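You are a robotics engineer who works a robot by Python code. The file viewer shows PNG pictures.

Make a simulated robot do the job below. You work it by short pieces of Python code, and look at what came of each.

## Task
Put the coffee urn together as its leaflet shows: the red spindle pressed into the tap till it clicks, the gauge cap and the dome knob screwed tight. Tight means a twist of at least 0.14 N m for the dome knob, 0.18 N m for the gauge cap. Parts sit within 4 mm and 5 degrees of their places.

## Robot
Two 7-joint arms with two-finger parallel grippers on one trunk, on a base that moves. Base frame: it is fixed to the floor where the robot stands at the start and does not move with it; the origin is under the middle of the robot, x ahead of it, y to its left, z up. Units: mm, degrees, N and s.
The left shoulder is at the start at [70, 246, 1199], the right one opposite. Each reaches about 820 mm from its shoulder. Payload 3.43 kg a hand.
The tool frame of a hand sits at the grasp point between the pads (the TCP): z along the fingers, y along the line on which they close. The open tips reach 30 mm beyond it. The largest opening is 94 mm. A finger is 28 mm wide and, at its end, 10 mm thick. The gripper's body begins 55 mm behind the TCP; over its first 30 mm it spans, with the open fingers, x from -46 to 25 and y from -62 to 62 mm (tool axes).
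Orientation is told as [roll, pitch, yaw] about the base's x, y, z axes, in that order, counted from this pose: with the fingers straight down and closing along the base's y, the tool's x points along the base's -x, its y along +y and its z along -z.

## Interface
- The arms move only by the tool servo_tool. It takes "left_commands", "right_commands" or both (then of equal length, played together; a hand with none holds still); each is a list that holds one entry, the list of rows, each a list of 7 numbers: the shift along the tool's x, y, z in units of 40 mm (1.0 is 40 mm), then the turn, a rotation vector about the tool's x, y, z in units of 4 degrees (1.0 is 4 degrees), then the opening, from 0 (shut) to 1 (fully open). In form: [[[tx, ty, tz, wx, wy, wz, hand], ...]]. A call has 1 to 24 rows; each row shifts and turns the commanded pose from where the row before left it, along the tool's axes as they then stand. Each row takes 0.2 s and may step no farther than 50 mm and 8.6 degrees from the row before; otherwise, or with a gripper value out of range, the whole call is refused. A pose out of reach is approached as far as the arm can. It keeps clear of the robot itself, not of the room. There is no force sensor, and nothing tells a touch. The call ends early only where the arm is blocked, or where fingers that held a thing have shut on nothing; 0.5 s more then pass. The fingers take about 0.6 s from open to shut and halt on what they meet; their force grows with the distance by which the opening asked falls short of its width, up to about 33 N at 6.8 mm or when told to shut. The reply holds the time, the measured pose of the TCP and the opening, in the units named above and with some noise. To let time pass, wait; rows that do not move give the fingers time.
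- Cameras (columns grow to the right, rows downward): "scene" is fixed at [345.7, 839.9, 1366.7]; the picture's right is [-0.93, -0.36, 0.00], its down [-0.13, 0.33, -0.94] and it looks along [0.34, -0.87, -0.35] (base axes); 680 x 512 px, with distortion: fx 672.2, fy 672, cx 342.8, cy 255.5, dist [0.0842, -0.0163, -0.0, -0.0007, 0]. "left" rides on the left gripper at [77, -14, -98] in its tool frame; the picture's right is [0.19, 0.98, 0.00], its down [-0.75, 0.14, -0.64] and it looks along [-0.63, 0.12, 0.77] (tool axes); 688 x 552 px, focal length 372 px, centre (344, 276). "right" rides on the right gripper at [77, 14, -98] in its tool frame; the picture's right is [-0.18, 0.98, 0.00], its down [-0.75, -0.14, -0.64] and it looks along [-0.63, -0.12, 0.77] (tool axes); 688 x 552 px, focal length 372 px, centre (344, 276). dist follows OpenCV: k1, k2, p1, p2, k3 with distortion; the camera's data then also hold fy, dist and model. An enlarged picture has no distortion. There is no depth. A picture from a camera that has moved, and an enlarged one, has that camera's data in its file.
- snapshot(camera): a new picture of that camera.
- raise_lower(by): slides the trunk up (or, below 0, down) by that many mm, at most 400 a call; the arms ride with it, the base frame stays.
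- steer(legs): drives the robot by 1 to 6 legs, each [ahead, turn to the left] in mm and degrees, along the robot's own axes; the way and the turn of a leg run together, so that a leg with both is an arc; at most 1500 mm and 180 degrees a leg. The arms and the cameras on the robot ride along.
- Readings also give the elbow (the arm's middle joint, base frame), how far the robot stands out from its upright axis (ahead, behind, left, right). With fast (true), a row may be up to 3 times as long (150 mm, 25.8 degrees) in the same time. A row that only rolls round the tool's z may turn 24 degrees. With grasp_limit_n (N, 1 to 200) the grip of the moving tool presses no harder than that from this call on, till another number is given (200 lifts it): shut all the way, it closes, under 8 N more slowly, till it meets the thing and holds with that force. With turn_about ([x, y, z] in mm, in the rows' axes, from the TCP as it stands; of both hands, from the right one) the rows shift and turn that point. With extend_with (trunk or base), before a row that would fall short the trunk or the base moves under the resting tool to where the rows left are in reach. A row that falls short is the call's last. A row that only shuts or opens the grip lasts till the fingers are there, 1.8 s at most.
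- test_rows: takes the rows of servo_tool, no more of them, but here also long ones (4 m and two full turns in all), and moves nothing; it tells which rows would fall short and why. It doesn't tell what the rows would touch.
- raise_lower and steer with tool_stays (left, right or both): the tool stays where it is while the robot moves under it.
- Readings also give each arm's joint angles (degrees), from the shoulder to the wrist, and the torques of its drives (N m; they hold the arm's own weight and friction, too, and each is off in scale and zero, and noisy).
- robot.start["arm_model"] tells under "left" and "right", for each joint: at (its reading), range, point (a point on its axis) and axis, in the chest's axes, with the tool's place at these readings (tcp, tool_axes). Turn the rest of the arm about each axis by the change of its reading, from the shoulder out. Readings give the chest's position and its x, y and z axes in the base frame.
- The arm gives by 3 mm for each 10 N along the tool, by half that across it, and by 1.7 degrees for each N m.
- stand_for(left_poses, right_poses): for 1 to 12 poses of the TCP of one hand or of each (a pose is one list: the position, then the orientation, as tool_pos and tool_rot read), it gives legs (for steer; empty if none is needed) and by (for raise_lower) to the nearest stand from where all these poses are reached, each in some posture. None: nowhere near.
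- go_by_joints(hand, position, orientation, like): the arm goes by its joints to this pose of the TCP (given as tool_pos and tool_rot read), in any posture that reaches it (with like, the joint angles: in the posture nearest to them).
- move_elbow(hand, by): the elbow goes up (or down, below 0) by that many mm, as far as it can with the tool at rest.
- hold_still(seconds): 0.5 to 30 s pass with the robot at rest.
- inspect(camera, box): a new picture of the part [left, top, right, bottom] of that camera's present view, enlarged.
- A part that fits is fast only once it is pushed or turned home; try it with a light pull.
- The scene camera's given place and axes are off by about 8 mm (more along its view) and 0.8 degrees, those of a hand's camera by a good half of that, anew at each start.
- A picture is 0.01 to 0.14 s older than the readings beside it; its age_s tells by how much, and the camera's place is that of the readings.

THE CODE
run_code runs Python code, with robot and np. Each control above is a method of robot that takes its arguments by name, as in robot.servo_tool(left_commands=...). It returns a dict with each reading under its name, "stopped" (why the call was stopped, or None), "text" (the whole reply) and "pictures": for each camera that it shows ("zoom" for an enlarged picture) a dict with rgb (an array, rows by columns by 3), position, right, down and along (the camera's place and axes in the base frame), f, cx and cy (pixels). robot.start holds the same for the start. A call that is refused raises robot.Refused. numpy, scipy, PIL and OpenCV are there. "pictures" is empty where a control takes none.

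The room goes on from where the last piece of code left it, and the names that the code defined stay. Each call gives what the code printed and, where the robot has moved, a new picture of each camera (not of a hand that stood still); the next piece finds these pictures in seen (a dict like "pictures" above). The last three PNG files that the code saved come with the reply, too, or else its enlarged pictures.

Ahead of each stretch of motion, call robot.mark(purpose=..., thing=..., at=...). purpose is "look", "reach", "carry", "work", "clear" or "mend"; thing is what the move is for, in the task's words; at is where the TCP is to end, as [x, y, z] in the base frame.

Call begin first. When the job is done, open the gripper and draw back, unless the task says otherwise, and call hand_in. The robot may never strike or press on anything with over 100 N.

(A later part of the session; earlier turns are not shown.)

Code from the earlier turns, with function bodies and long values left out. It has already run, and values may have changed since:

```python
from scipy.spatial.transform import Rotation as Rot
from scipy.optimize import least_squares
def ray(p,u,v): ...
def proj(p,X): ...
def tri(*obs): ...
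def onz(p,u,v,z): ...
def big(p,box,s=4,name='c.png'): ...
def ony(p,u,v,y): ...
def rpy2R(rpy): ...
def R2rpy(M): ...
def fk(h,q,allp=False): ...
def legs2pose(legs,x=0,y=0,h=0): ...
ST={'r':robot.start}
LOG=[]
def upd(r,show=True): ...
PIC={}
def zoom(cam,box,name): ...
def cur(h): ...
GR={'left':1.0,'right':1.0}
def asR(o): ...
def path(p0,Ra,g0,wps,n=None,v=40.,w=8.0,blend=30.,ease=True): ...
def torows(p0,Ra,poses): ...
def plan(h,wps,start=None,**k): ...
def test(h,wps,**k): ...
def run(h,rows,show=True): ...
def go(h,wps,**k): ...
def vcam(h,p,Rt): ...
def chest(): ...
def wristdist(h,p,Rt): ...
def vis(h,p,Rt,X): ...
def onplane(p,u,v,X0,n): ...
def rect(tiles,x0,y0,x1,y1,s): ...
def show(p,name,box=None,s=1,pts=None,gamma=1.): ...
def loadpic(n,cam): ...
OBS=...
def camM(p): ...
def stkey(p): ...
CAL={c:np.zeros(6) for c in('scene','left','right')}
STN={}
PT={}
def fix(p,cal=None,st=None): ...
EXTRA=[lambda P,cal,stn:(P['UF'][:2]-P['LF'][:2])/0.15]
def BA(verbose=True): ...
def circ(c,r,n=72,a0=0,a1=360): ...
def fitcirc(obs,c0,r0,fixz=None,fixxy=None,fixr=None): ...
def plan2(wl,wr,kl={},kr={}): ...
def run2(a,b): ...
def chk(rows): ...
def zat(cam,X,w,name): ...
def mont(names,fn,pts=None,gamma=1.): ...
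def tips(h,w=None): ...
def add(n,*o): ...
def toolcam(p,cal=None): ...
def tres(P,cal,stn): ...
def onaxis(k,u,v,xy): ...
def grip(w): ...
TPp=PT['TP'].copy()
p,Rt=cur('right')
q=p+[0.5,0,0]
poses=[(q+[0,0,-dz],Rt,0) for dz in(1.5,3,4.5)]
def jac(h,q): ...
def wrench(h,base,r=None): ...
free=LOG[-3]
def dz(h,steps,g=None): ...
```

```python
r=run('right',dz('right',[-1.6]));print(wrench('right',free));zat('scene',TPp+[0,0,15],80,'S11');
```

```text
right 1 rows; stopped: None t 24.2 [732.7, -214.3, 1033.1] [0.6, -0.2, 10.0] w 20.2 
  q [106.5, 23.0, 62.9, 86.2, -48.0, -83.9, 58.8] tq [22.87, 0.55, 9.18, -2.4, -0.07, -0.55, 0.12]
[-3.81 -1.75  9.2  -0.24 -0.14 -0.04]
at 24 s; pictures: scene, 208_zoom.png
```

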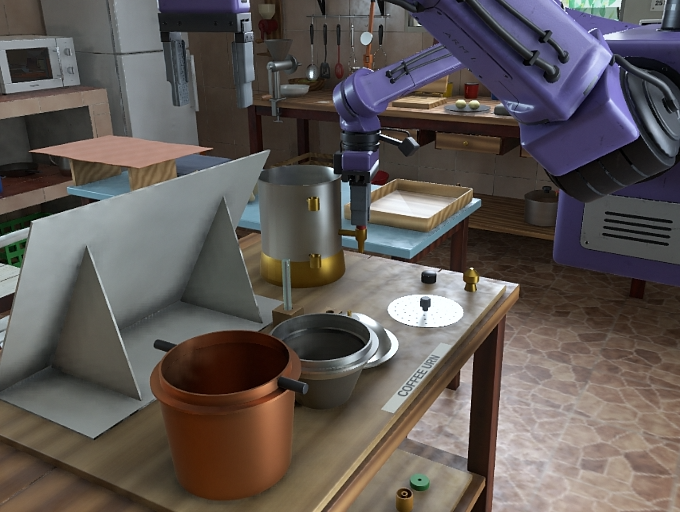

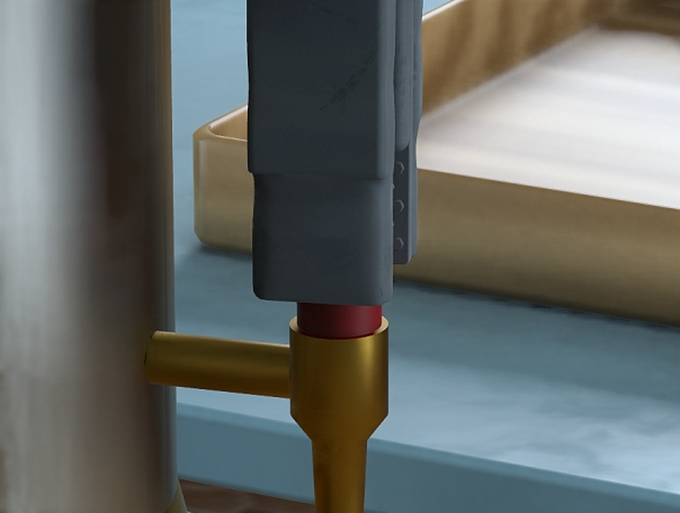

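```python
p,Rt=cur('right');TTp=PT['TT'].copy();GCp=PT['GC'].copy()
robot.mark(purpose='clear',thing='red spindle',at=(p+[0,0,28]).tolist())
r=run('right',[[0,0,2.5/40,0,0,0,30/94]]+[[0,0,-4/40,0,0,0,38/94],[0,0,-12/40,0,0,0,42/94],[0,0,-12/40,0,0,0,42/94]])
robot.mark(purpose='reach',thing='glass gauge tube (left hand) and gauge cap (right hand)',at=[TTp[0],TTp[1],1029])
a,b=plan2([([TTp[0]-6,TTp[1]+10,1215],[0,0,-15],34),([TTp[0],TTp[1],1110],[0,0,0],30),([TTp[0],TTp[1],1058],[0,0,0],30,25)],
          [([690,-222,1062],[0,0,30],44),([GCp[0],GCp[1],1010],[0,0,95],46),([GCp[0],GCp[1],958],[0,0,112],46,25)],kl=dict(blend=50),kr=dict(blend=40))
print(chk(a),chk(b));t=robot.test_rows(left_commands=[a],right_commands=[b])['text'];print(t)
if 'every row is in reach' in t:
    r=run2(a,b)
    zat('scene',TTp+[0,0,0],114,'S12');zat('left',TTp,170,'L12');zat('right',GCp,200,'R12')
```

```text
right 4 rows; stopped: None t 25.5 [733.0, -214.1, 1059.8] [0.2, -0.5, 10.0] w 42.0 
  q [110.0, 23.0, 62.9, 86.7, -44.8, -86.3, 59.4] tq [18.55, 0.8, 7.4, -2.41, 0.08, -0.14, 0.06]
(15, np.float64(33.8), np.float64(7.5)) (15, np.float64(17.5), np.float64(7.4))
every row is in reach
stopped: None t 28.9
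left [772.7, 13.0, 1057.8] [-0.1, -0.3, 0.0] w 30.9 q [133.9, 12.2, 26.7, 93.6, -19.5, -60.1, 63.4] tq [18.67, 0.73, 3.44, -6.07, 0.14, 0.15, 0.04]
right [611.4, -245.7, 960.4] [0.5, -0.1, 112.1] w 44.7 q [92.0, 44.1, 70.1, 114.3, -70.9, -86.7, -27.9] tq [14.11, 0.59, 7.57, 0.61, -0.05, 0.01, 0.05]
at 29 s; pictures: scene, right, left, 213_zoom.png, 215_zoom.png, 217_zoom.png
```

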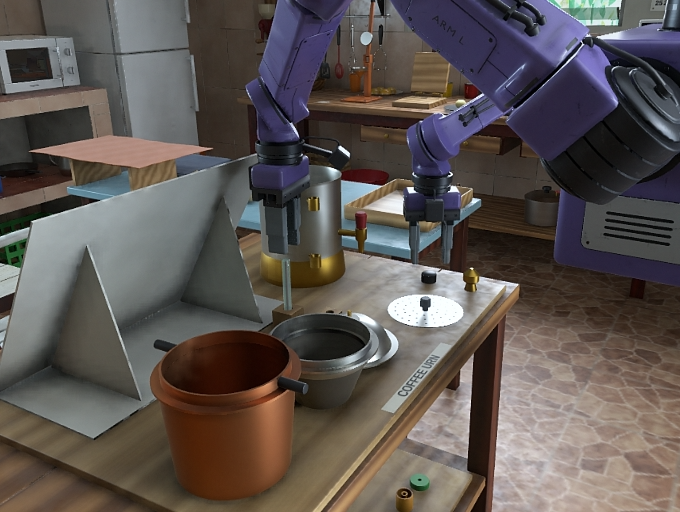

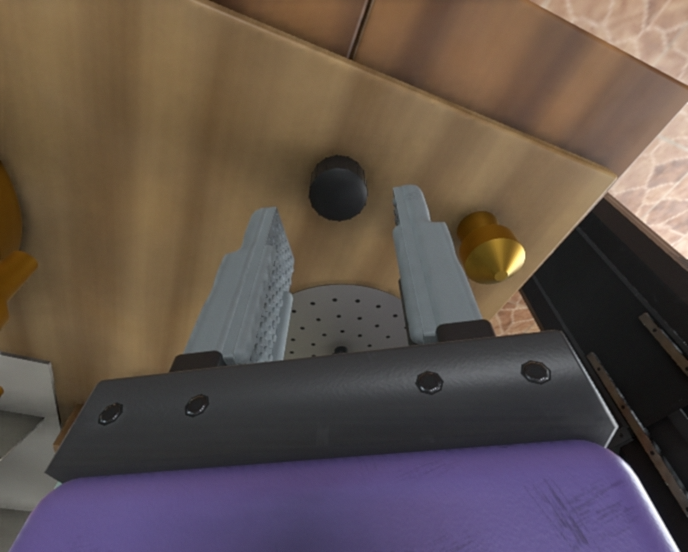

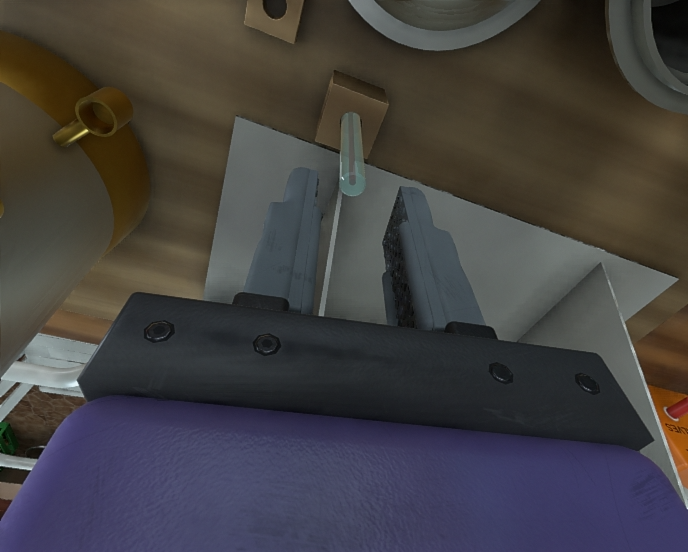

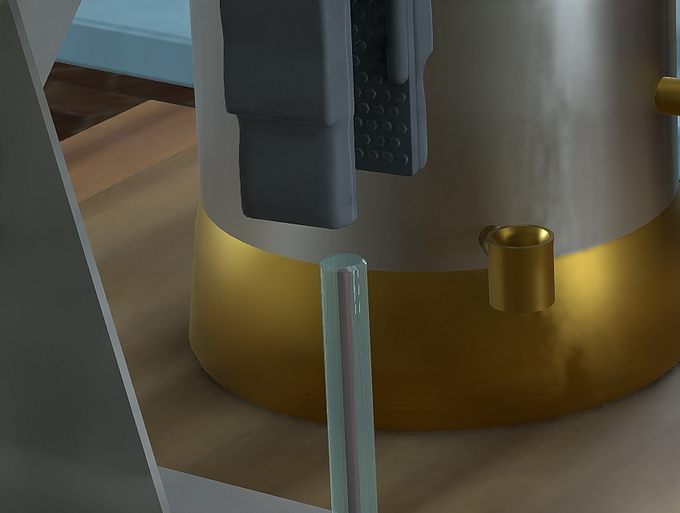

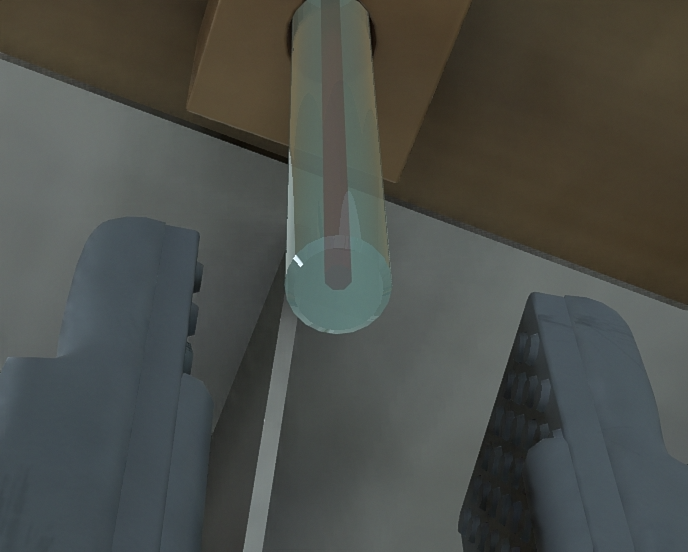

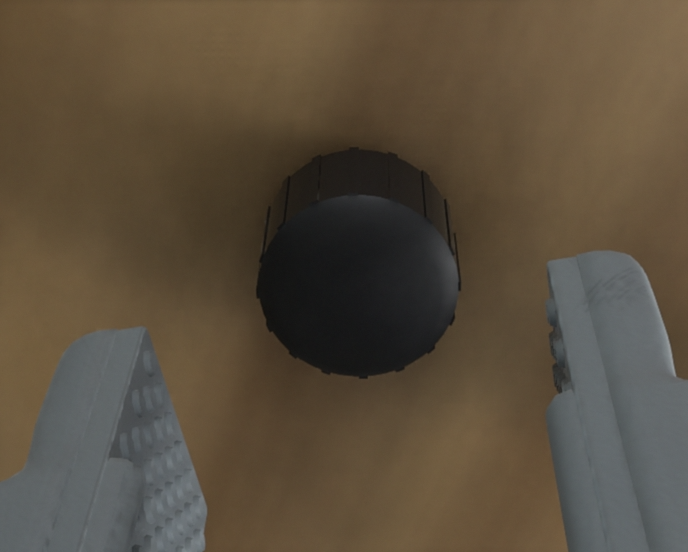

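```python
zat('left',PT['LF'],130,'L12lf');zat('right',PT['KT'],150,'R12k')
print(onz(fix(PIC['L12']),338.5,284.5,TTp[2]),TTp,proj(fix(PIC['L12']),[PT['bk3'],PT['bk2']]))
print(fitcirc({'R12':[(259,290),(457,283),(357,194),(362,376)]},GCp,13,fixz=GCp[2]-.5),GCp)
print(proj(fix(PIC['S12']),tips('left')))
mont(['L12lf','R12k'],'a.png',np.array(list(PT.values())))
```

```text
[ 773.28   12.65 1008.05] [ 772.5    13.13 1008.05] [[189.92 104.78]
 [401.47 176.68]]
(array([ 611.01, -244.25,  905.19]), 13.51, 0.59) [ 612.88 -245.97  905.69]
[[317.12 162.14]
 [334.15 149.51]
 [262.63 202.53]
 [244.38 216.06]
 [415.42 175.19]
 [431.79 162.33]
 [363.03 216.32]
 [345.47 230.1 ]]
at 29 s; pictures: a.png
```

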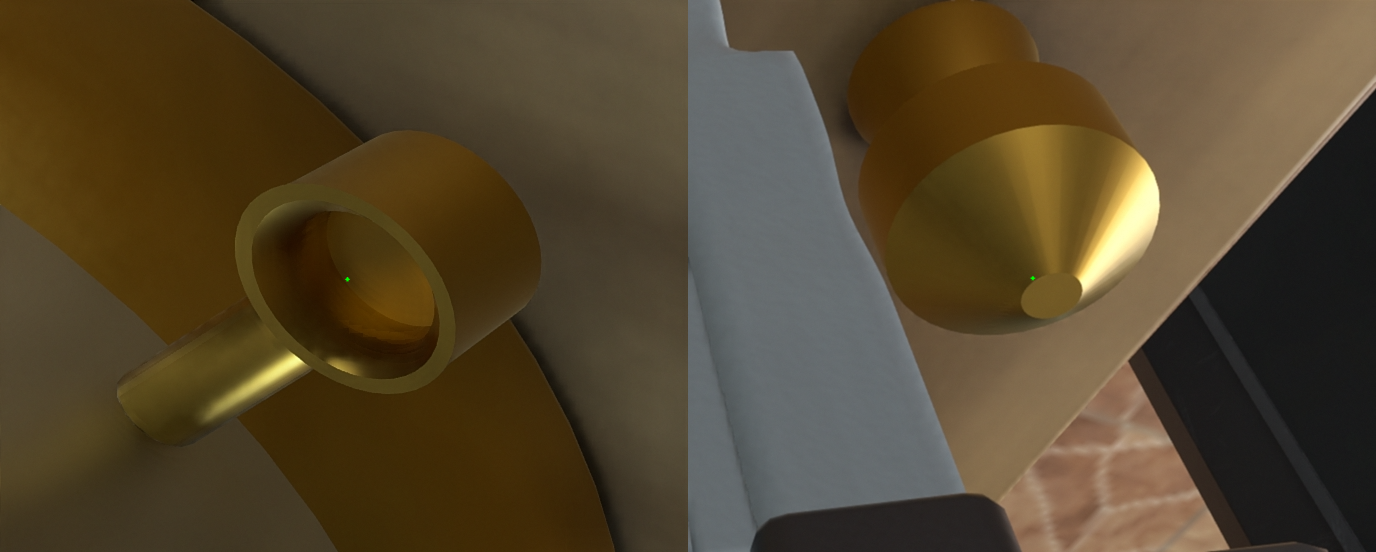

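```python
zat('right',PT['bc'],130,'R12bc');zat('right',PT['sc1'],130,'R12sc');zat('scene',GCp+[0,0,15],90,'S12r')
mont(['R12bc','R12sc'],'a.png',np.array(list(PT.values())));mont(['S12r'],'b.png',np.vstack([tips('right'),GCp]),gamma=.6)
```

```text
at 29 s; pictures: a.png, b.png
```

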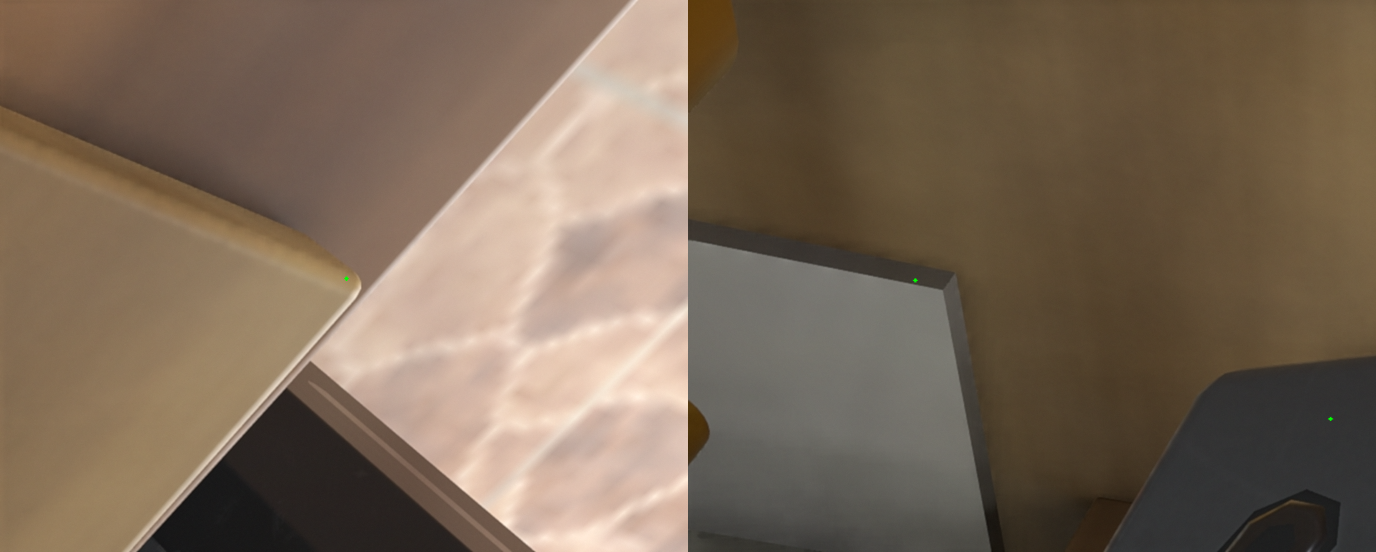

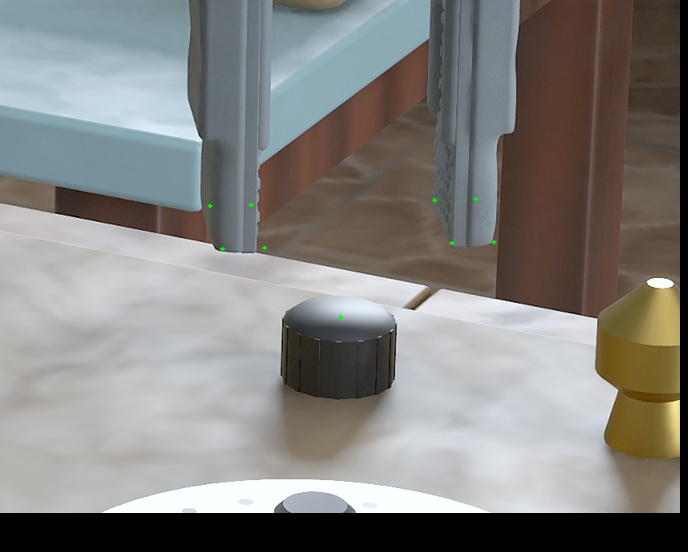

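```python
add('TT',('L12',338,283,1.5));add('bk3',('L12',187,108));add('bk2',('L12',398,182));add('LF',('L12lf',346,288,2));add('KT',('R12k',363,296));add('bc',('R12bc',358,292,4));add('sc1',('R12sc',256,290))
add('GC',('R12',358,284,3));add('TP',('R6',349.5,206,2),('S6',338.5,324))
SIG=np.array([.7,.7,.7,.12,.12,.12])
def BA(verbose=True):
    names=list(OBS);sts=sorted({stkey(PIC[o[0]]) for n in names for o in OBS[n] if PIC[o[0]]['cam']!='scene'})
    X0=[PT[n] if n in PT else tri(*[(fix(PIC[o[0]]),o[1],o[2]) for o in OBS[n]])[0] for n in names]
    x0=np.concatenate([CAL['scene'],CAL['left'],CAL['right'],np.ravel([STN.get(s,np.zeros(6)) for s in sts]),np.ravel(X0)])
    def unpack(x):
        return dict(scene=x[:6],left=x[6:12],right=x[12:18]),{s:x[18+6*i:24+6*i] for i,s in enumerate(sts)},dict(zip(names,x[18+6*len(sts):].reshape(-1,3)))
    def f(x,det=False):
        cal,stn,P=unpack(x);r=[];cache={};d=[]
        for n in names:
            for o in OBS[n]:
                if o[0] not in cache: p=PIC[o[0]];cache[o[0]]=fix(p,cal[p['cam']],stn.get(stkey(p),np.zeros(6)))
                p=cache[o[0]];e=proj(p,P[n])[0]-np.array(o[1:3])-.5;r+=list(e/(1.0*(o[3] if len(o)>3 else 1)));d.append((n,o[0],e))
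        if det: return d
        r+=list(cal['scene']/[8,8,30,.8,.8,.8])
        for h in('left','right'): r+=list(cal[h]/[4,4,8,.4,.4,.4])
        for s in sts: r+=list(stn[s]/SIG)
        for e in EXTRA: r+=list(np.atleast_1d(e(P,cal,stn)))
        return np.array(r)
    s=least_squares(f,x0,loss='soft_l1',f_scale=2.);cal,stn,P=unpack(s.x);CAL.update(cal);STN.update(stn);PT.update(P)
    for c in cal: print(c,cal[c])
    if verbose:
        for k in stn: print(k[0],np.array(k[1:]),stn[k])
    print({n:np.round(P[n],1).tolist() for n in names if n[0].isupper()})
    print([(a,b,np.round(e,1).tolist()) for a,b,e in f(s.x,True) if np.abs(e).max()>2.2])
BA()
def intool(k,X):
    p=PIC[k];c=fix(p);t=toolcam(p);return t['position']+camM(t)@camM(c).T@(np.array(X)-c['position'])
def local(k,X):
    p,Rt=PIC[k]['tool'][PIC[k]['cam']];return p+Rt@intool(k,X)
cc=fitcirc({'R12':[(259,290),(457,283),(357,194),(362,376)],'S12r':[(282,321),(396,319),(339,342)]},GCp,13.5);print(cc)
print('tube',intool('L12',PT['TT']),local('L12',PT['TT']));print('cap',intool('R12',cc[0]),local('R12',cc[0]))
print('LF floor',fitcirc({'L1fit':[(444,180),(487,228),(455,208)],'L12lf':[(326,230),(345,277),(380,312),(420,326)]},PT['LF']-[0,0,12],6.3,fixxy=PT['LF'][:2]))
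```

```text
scene [ -3.88  -8.47 -32.97  -0.77  -0.45   0.67]
left [-3.61  5.02 -4.18 -0.23 -0.08 -0.17]
right [ 2.26 -1.04 -4.48  0.29 -0.   -0.21]
left [ 490.   140.8 1295.3] [-0.21  0.49 -0.17 -0.14 -0.04 -0.14]
left [ 696.8   -1.3 1154.9] [ 0.49 -0.39 -0.5   0.08 -0.    0.02]
left [ 728.3   13.7 1353.2] [ 0.4  -0.23 -0.13  0.02  0.09  0.04]
left [ 763.2  220.4 1387.2] [ 0.62 -0.27  0.03  0.07  0.04  0.11]
left [ 979.3  117.4 1424.3] [ 0.95  0.49 -0.14 -0.07  0.08  0.06]
right [ 275.7 -222.  1337.3] [ 0.25 -0.1   0.04  0.01  0.07 -0.05]
right [ 442.4 -296.  1393.1] [ 0.33  0.18 -0.07 -0.03  0.08  0.02]
right [ 627.7 -321.2 1060.3] [-0.69 -0.67 -0.45  0.06 -0.16  0.06]
right [ 647.4  -59.3 1088.4] [-0.13 -0.06  0.05  0.02 -0.04 -0.04]
right [ 647.7  -59.2 1088.2] [ 0.06 -0.83 -0.37  0.06  0.02 -0.03]
right [ 653.4 -211.1 1155.3] [-0.    0.19  0.05 -0.02 -0.   -0.  ]
{'UF': [781.2, -117.8, 1068.5], 'LF': [781.1, -117.8, 965.3], 'TP': [732.4, -213.4, 990.2], 'GC': [612.4, -245.9, 905.8], 'KT': [533.2, -233.4, 930.8], 'SK': [585.4, -120.5, 914.6], 'SP': [724.0, -40.4, 939.2], 'TT': [772.2, 13.0, 1008.1], 'ST': [617.0, 17.8, 955.3], 'H1': [590.6, 341.1, 1015.9], 'ST2': [656.9, 43.8, 955.9]}
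[('GC', 'R1small', [-0.6, 2.8]), ('GC', 'R12', [1.5, 2.9]), ('KT', 'R1small', [-0.1, -2.3]), ('KT', 'R0a', [1.3, -2.9]), ('bk4', 'R1fit', [2.6, 0.2]), ('bc', 'R12bc', [2.8, 0.5]), ('ST2', 'L4lid', [3.0, -0.7]), ('ST2', 'S4tip', [2.4, -1.2])]
(array([ 612.41, -245.25,  905.29]), 13.54, 0.86)
tube [ 1.4   0.17 49.21] [ 771.55   13.08 1008.58]
cap [ 0.07 -1.02 56.86] [ 611.87 -245.48  903.53]
LF floor (array([ 781.13, -117.83,  954.83]), 6.87, 1.4)
at 29 s; pictures: none, as the robot has not moved
```

```python
a,b=plan2([([771.7,13.1,1028.3],[0,0,0],22)],[([611.9,-245.5,923.2],[0,0,112],40)],kl=dict(v=14),kr=dict(v=14))
r=run2(a,b)
ST['kw']=dict(grasp_limit_n=15);r=run('left',grip(0))
r=run('right',grip(0))
zat('scene',TTp+[0,0,-35],114,'S13');zat('left',TTp+[0,0,-15],170,'L13');zat('right',GCp,200,'R13');
```

```text
stopped: None t 30.1
left [771.2, 14.6, 1027.8] [-0.3, 0.2, 0.1] w 22.9 q [130.7, 11.4, 25.8, 93.2, -20.9, -56.7, 62.4] tq [20.14, -0.15, 3.84, -5.13, 0.08, 0.15, 0.07]
right [612.0, -245.8, 922.4] [-0.1, 0.0, 112.1] w 40.9 q [87.1, 43.1, 69.1, 112.0, -77.4, -82.5, -28.9] tq [14.26, 0.8, 7.36, 1.59, -0.11, 0.0, 0.1]
left 1 rows; stopped: None t 31.3 [771.4, 14.5, 1027.5] [-0.2, 0.2, 0.1] w 10.8 
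  q [130.6, 11.4, 25.8, 93.1, -20.9, -56.7, 62.3] tq [18.92, -0.15, 4.47, -5.64, 0.15, 0.02, 0.07]
right 1 rows; stopped: None t 31.9 [612.1, -245.8, 922.5] [-0.2, 0.0, 112.1] w 26.1 
  q [87.1, 43.1, 69.1, 112.0, -77.4, -82.5, -28.9] tq [14.31, 0.12, 7.48, 1.11, -0.02, -0.06, 0.07]
at 32 s; pictures: scene, right, left, 231_zoom.png, 233_zoom.png, 235_zoom.png
```

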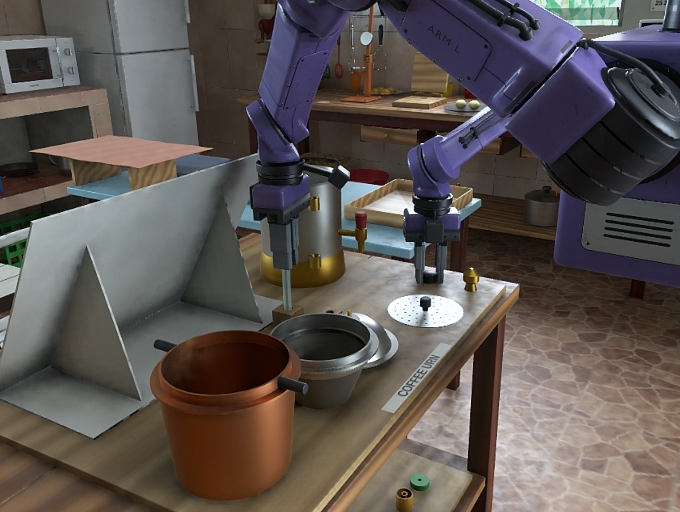

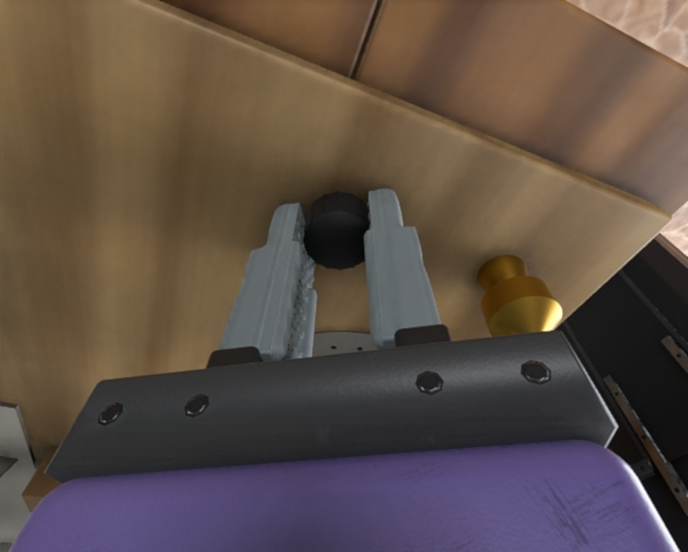

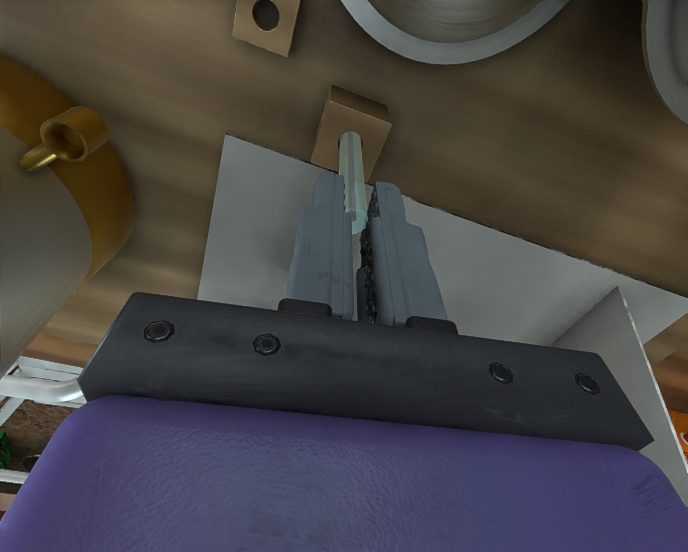

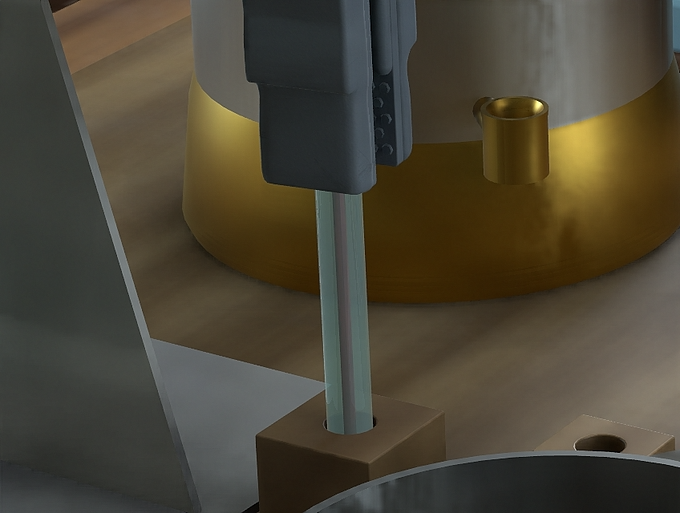

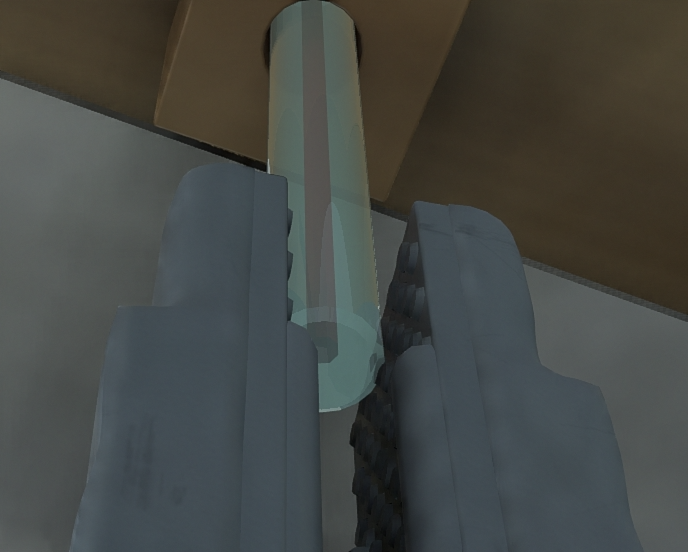

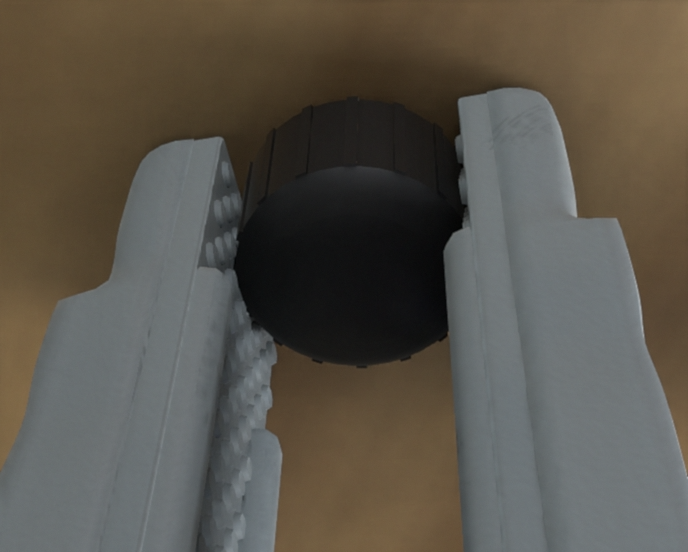

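```python
UFp=PT['UF'].copy();LFp=PT['LF'].copy();p,Rt=cur('left')
robot.mark(purpose='carry',thing='glass gauge tube',at=[UFp[0],UFp[1],1212])
r=go('left',[(p+[0.3,-0.8,55],[0,0,0],None,16),([770,5,1232],[0,0,0]),([UFp[0]-.5,UFp[1],1236],[0,0,0],None,32),([UFp[0]-.5,UFp[1],1212],[0,0,0],None,15)],blend=35)
zat('scene',UFp+[0,0,50],130,'S14');zat('left',UFp+[0,0,60],170,'L14a');zat('left',UFp,114,'L14');
```

```text
left 14 rows; stopped: None t 35.1 [780.2, -120.8, 1214.3] [0.2, 0.0, 0.0] w 10.7 
  q [135.5, -5.5, 36.1, 62.0, 6.6, -93.9, 75.2] tq [20.72, 6.2, 3.06, -8.68, 0.06, 0.15, 0.05]
at 35 s; pictures: scene, left, 238_zoom.png, 240_zoom.png, 242_zoom.png
```

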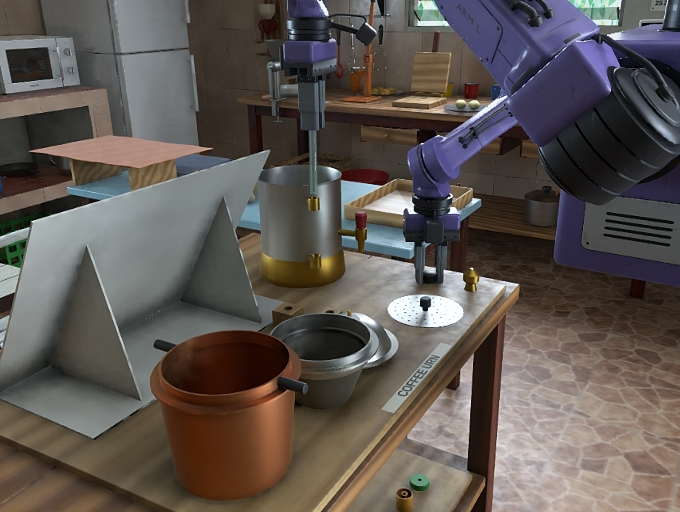

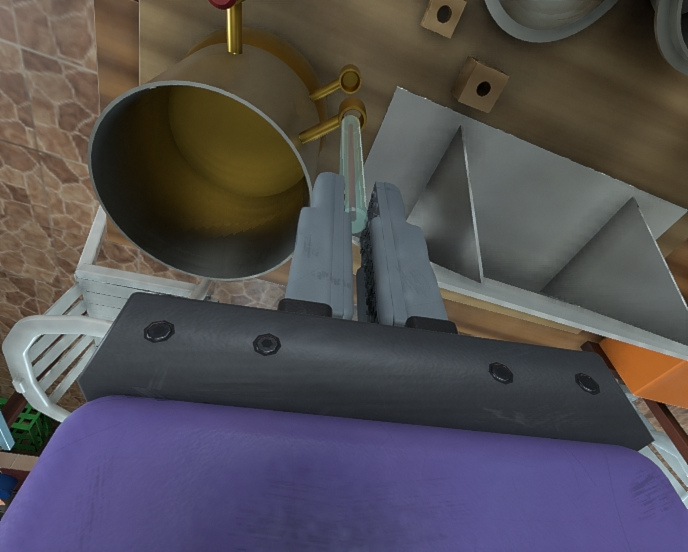

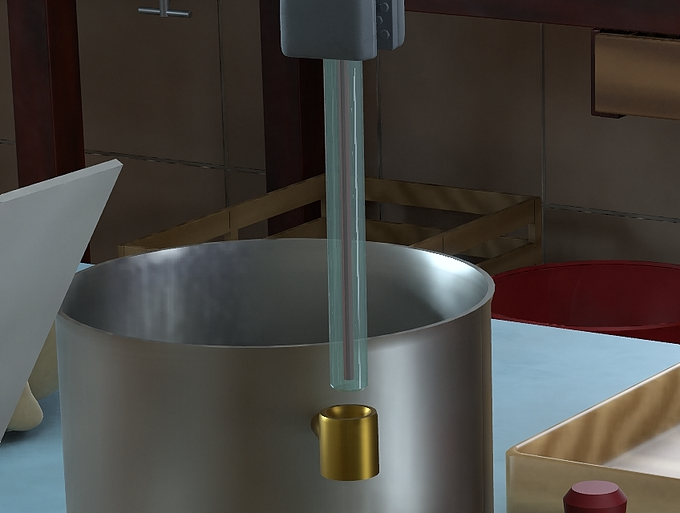

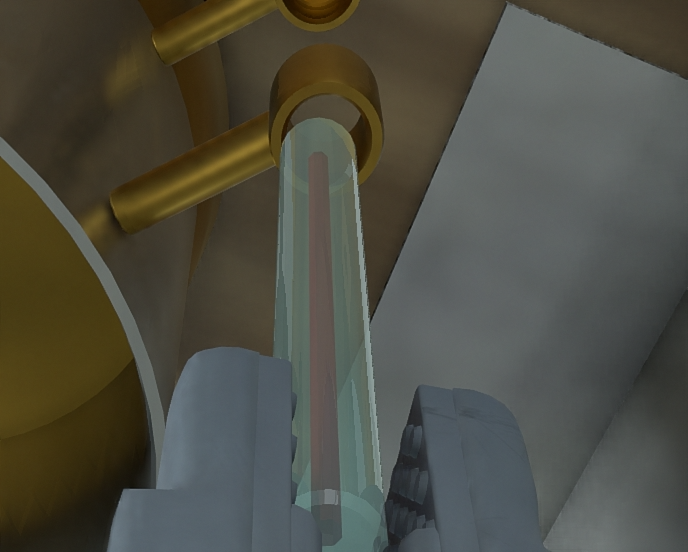

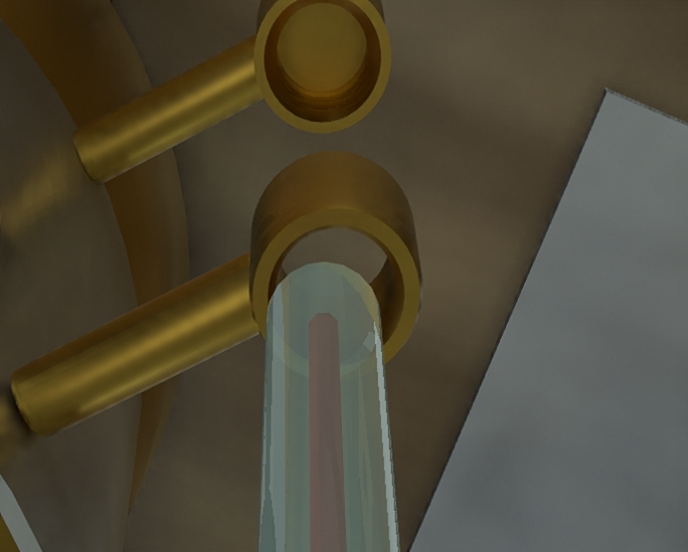

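```python
add('UF',('L14',335.5,294.5,1.5),('S14',348.5,413));add('LF',('L14',321.5,56,1.5));add('sc1',('L14',607,90))
BA(False);UFp=PT['UF'].copy()
ring=fitcirc({'S14':[(319.5,413),(377.5,412),(348,421.5),(348,404)],'L14':[(251,292),(420,298),(335,207),(335,383)]},UFp,9.4)
tb=fitcirc({'S14':[(330,384),(367.5,384),(349,390)],'L14':[(267,320),(379,320),(322,262),(283,278),(363,279)]},UFp+[0,0,9],6,fixr=6)
print(ring,tb,ring[0]-tb[0])
def axis(obs):
    ns=[]
    for k,a,b in obs:
        c=fix(PIC[k]);ns.append(np.cross(ray(c,a[0]+.5,a[1]+.5)[1],ray(c,b[0]+.5,b[1]+.5)[1]))
    d=np.cross(*ns);return d/d[2]
print('tube axis per 100 up',100*axis([('S14',(343,64),(348.7,380)),('L14a',(318,160),(326.5,535))]))
zoom('left',[80,70,340,290],'L14urn');zat('scene',UFp+[0,0,5],60,'S14b');
```

```text
scene [ -3.48  -8.42 -33.12  -0.77  -0.47   0.65]
left [-3.6   4.94 -4.25 -0.25 -0.07 -0.18]
right [ 2.23 -1.01 -4.47  0.29 -0.   -0.22]
{'UF': [781.4, -117.9, 1068.5], 'LF': [781.3, -118.0, 965.3], 'TP': [732.6, -213.5, 990.2], 'GC': [612.5, -246.1, 905.8], 'KT': [533.3, -233.5, 930.9], 'SK': [585.5, -120.7, 914.6], 'SP': [724.1, -40.6, 939.1], 'TT': [772.3, 12.9, 1008.0], 'ST': [617.0, 17.6, 955.3], 'H1': [590.5, 341.0, 1015.9], 'ST2': [657.0, 43.7, 955.9]}
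[('GC', 'R1small', [-0.6, 2.9]), ('GC', 'R12', [1.1, 2.7]), ('KT', 'R0a', [1.3, -2.9]), ('bk4', 'R1fit', [2.6, 0.1]), ('bc', 'R12bc', [2.9, 0.5]), ('ST2', 'L4lid', [2.9, -0.8]), ('ST2', 'S4tip', [2.3, -1.2])]
(array([ 781.76, -117.92, 1068.46]), 9.14, 0.9) (array([ 781.8 , -119.49, 1077.17]), 6.0, 0.82) [-0.04  1.57 -8.71]
tube axis per 100 up [ -0.85  -0.99 100.  ]
at 35 s; pictures: 244_zoom.png, 245_zoom.png
```

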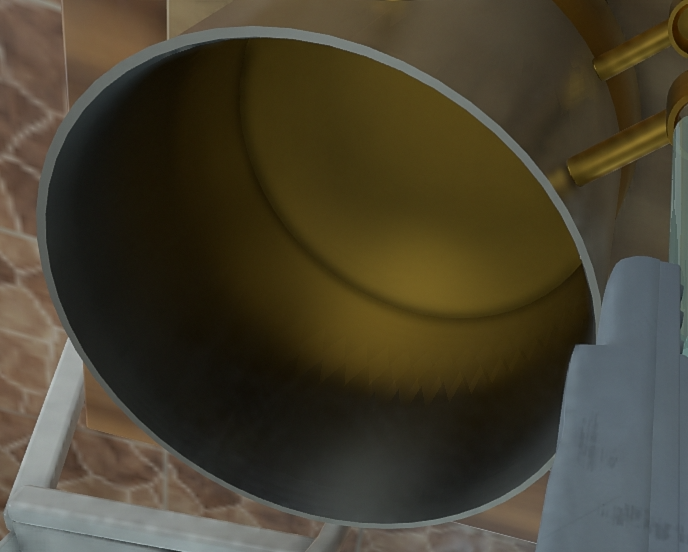

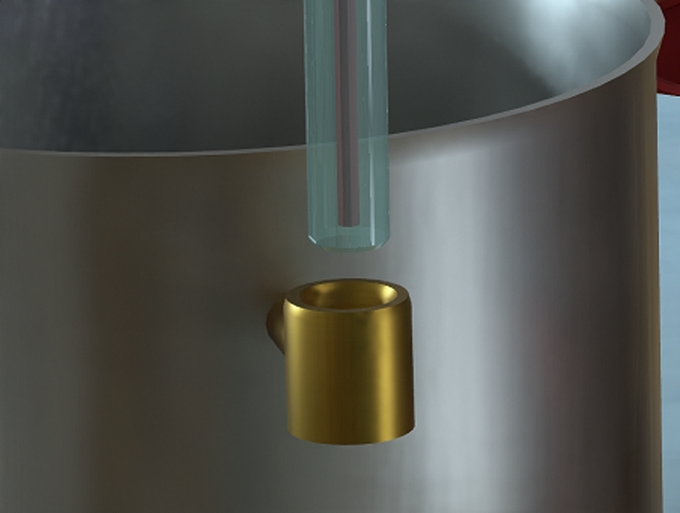

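```python
def straighten(h,foot,ax,newfoot):
    p,Rt=cur(h);a=ax/np.linalg.norm(ax);v=np.cross(a,[0,0,1.]);Q=Rot.from_rotvec(v).as_matrix()
    return np.array(newfoot)+Q@(p-foot),Q@Rt
q,Rq=straighten('left',tb[0],np.array([-.85,-.99,100]),[ring[0][0],ring[0][1],tb[0][2]])
p,Rt=cur('left');print(q-p,R2rpy(Rq))
robot.mark(purpose='carry',thing='glass gauge tube',at=[q[0],q[1],1100])
poses=[(q+[0,0,-d],Rq,0) for d in(3,6,9,13,20,30,44,60,76,88,96)]
r=run('left',torows(p,Rt,poses));print(poses[-1][0])
zat('scene',LFp+[0,0,60],130,'S15');zat('left',LFp,114,'L15');zat('scene',LFp+[0,0,5],60,'S15b');
```

```text
[1.13 2.93 0.01] [-0.37  0.49 -0.  ]
left 11 rows; stopped: None t 37.8 [781.0, -118.1, 1116.3] [-0.4, 0.4, 0.0] w 10.7 
  q [129.5, -5.1, 33.4, 69.5, -2.0, -77.4, 70.2] tq [19.81, 3.86, 2.87, -8.34, 0.15, 0.08, 0.05]
[ 781.33 -117.87 1118.31]
at 38 s; pictures: scene, left, 247_zoom.png, 249_zoom.png, 250_zoom.png
```

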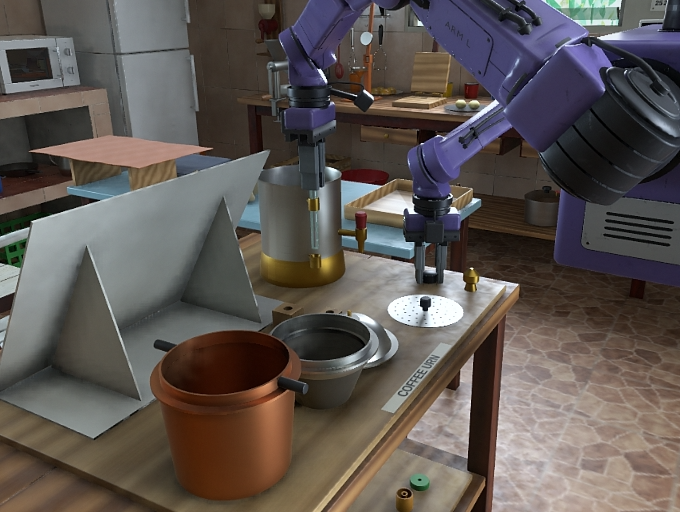

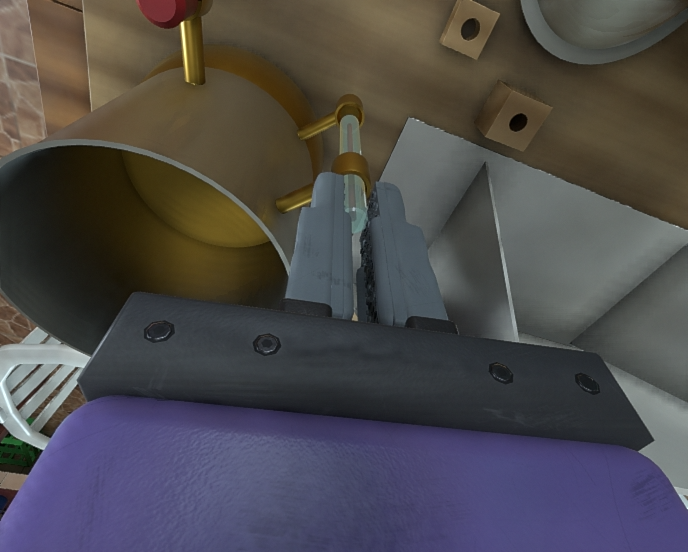

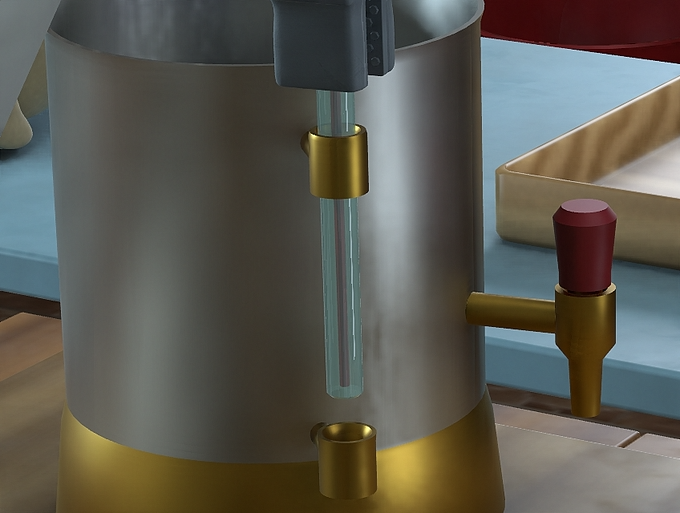

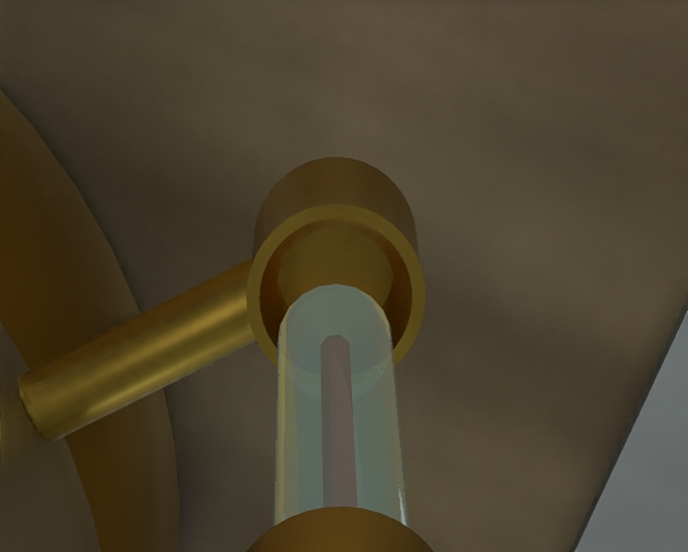

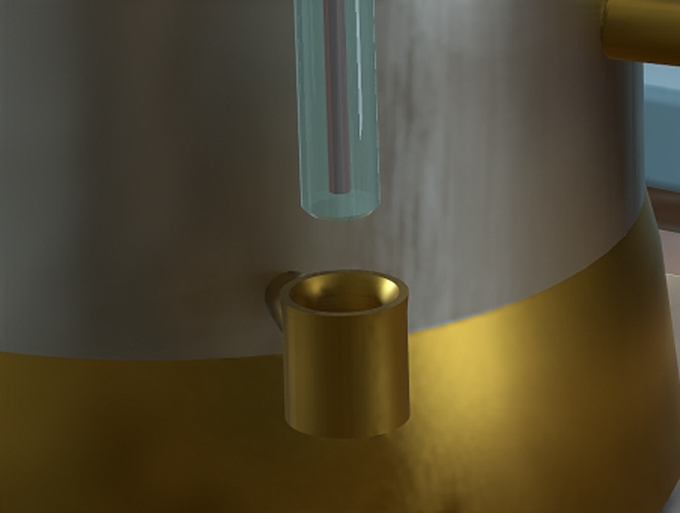

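```python
p,Rt=cur('left');q=p+[-0.3,0,0]
r=run('left',torows(p,Rt,[(q+[0,0,-d],Rt,0) for d in(5,10,14,16.2)]))
zat('scene',LFp+[0,0,60],130,'S16')
if abs(r['left_tool_pos'][2]-1100)<1.6:
    robot.mark(purpose='clear',thing='glass gauge tube',at=r['left_tool_pos'])
    r=run('left',grip(24))
zat('scene',LFp+[0,0,60],130,'S17');zat('scene',TPp+[0,0,15],80,'S17b');
```

```text
left 4 rows; stopped: None t 38.9 [780.4, -117.9, 1101.0] [-0.5, 0.3, 0.0] w 10.7 
  q [128.5, -5.4, 32.7, 70.3, -3.1, -74.8, 69.5] tq [19.83, 4.83, 2.71, -7.3, -0.01, -0.08, 0.0]
left 1 rows; stopped: None t 39.4 [780.8, -116.7, 1100.7] [-0.5, 0.3, 0.0] w 24.0 
  q [128.1, -4.8, 33.6, 70.4, -4.3, -75.3, 70.3] tq [20.02, 5.11, 3.13, -8.56, 0.11, -0.03, 0.13]
at 39 s; pictures: scene, left, 253_zoom.png, 255_zoom.png, 256_zoom.png
```

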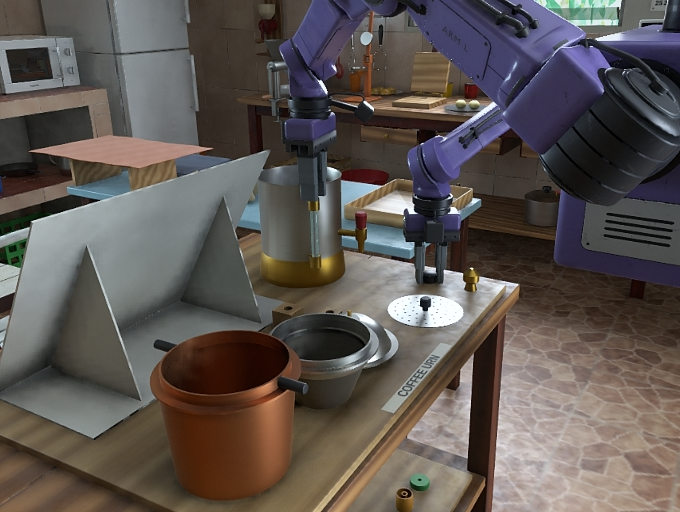

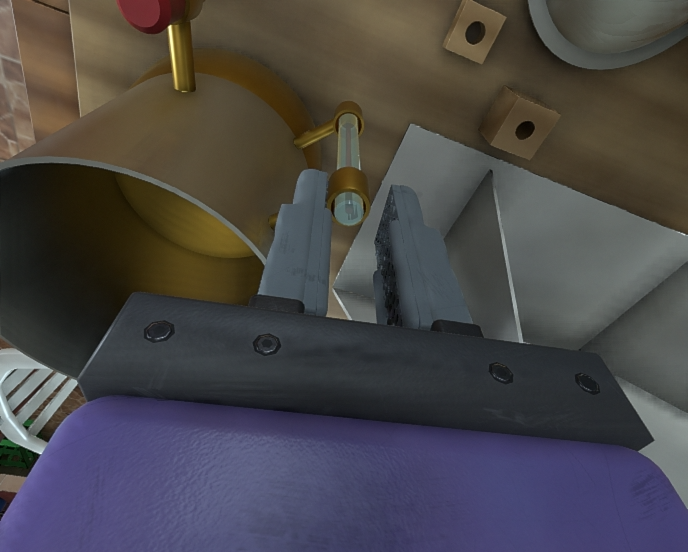

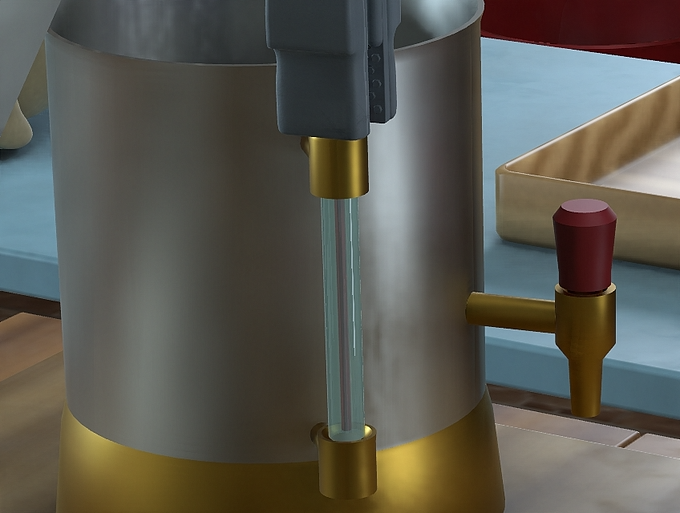

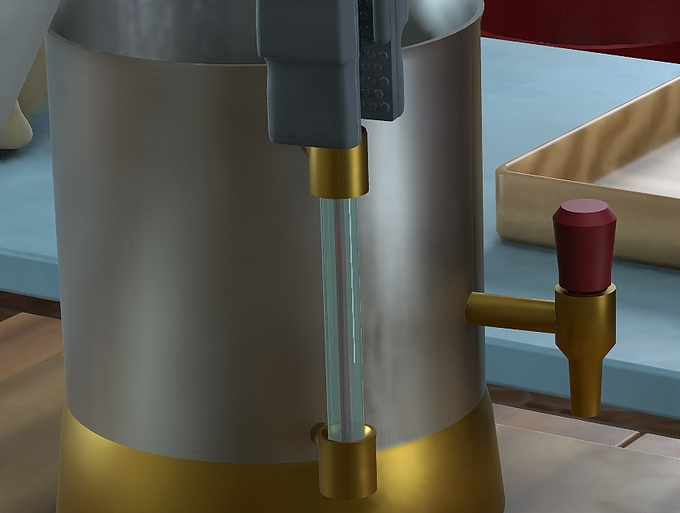

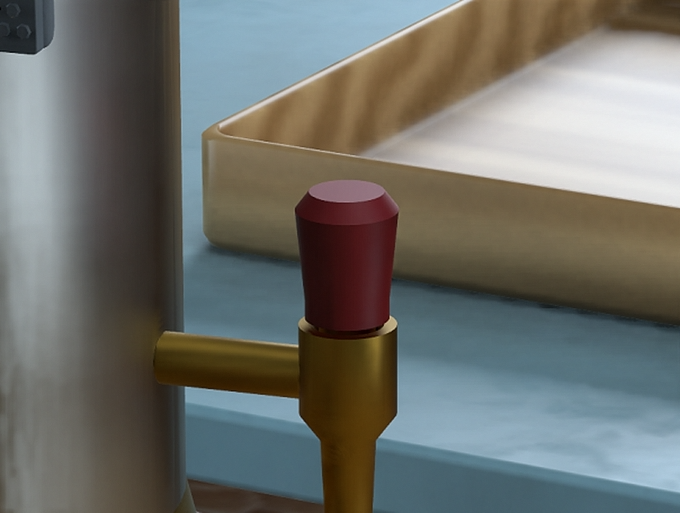

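```python
zat('left',UFp,114,'L17')
TPp=PT['TP'].copy();p,Rt=cur('left');pr,Rr=cur('right')
robot.mark(purpose='mend',thing='red spindle',at=[TPp[0],TPp[1],1033.5])
a,b=plan2([(p+[-4,0,20],[0,0,0],26,15),([728,-150,1118],[0,0,-5],36,25),([TPp[0]-1,TPp[1],1100],[0,0,-8],38,25),([TPp[0],TPp[1],1060],[0,0,-8],38,20)],
          [(pr+[0,0,35],[0,0,114],None,20),([565,-340,1110],[0,0,185])],kl=dict(blend=20))
print(chk(a),chk(b));t=robot.test_rows(left_commands=[a],right_commands=[b])['text'];print(t)
if 'every row is in reach' in t:
    ST['kw']=dict(grasp_limit_n=200);r=run2(a,b)
    zat('scene',LFp+[0,0,60],130,'S18a');zat('scene',TPp+[0,0,25],80,'S18');zat('left',TPp+[0,0,25],150,'L18')
```

```text
(12, np.float64(19.6), np.float64(1.6)) (12, np.float64(22.7), np.float64(7.9))
every row is in reach
stopped: None t 42.4
left [732.7, -213.1, 1059.9] [0.2, 0.1, -8.1] w 38.1 q [117.4, -15.7, 42.6, 59.0, -11.7, -78.5, 75.9] tq [20.9, 4.4, 3.97, -7.47, 0.18, 0.17, 0.03]
right [565.0, -338.9, 1111.5] [-0.1, -0.1, -175.5] w 26.0 q [105.4, 68.7, 81.9, 126.8, -45.1, -112.0, -102.1] tq [11.71, -1.91, 7.23, -0.93, -0.01, -0.04, 0.12]
at 42 s; pictures: scene, right, left, 262_zoom.png, 263_zoom.png, 265_zoom.png
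```

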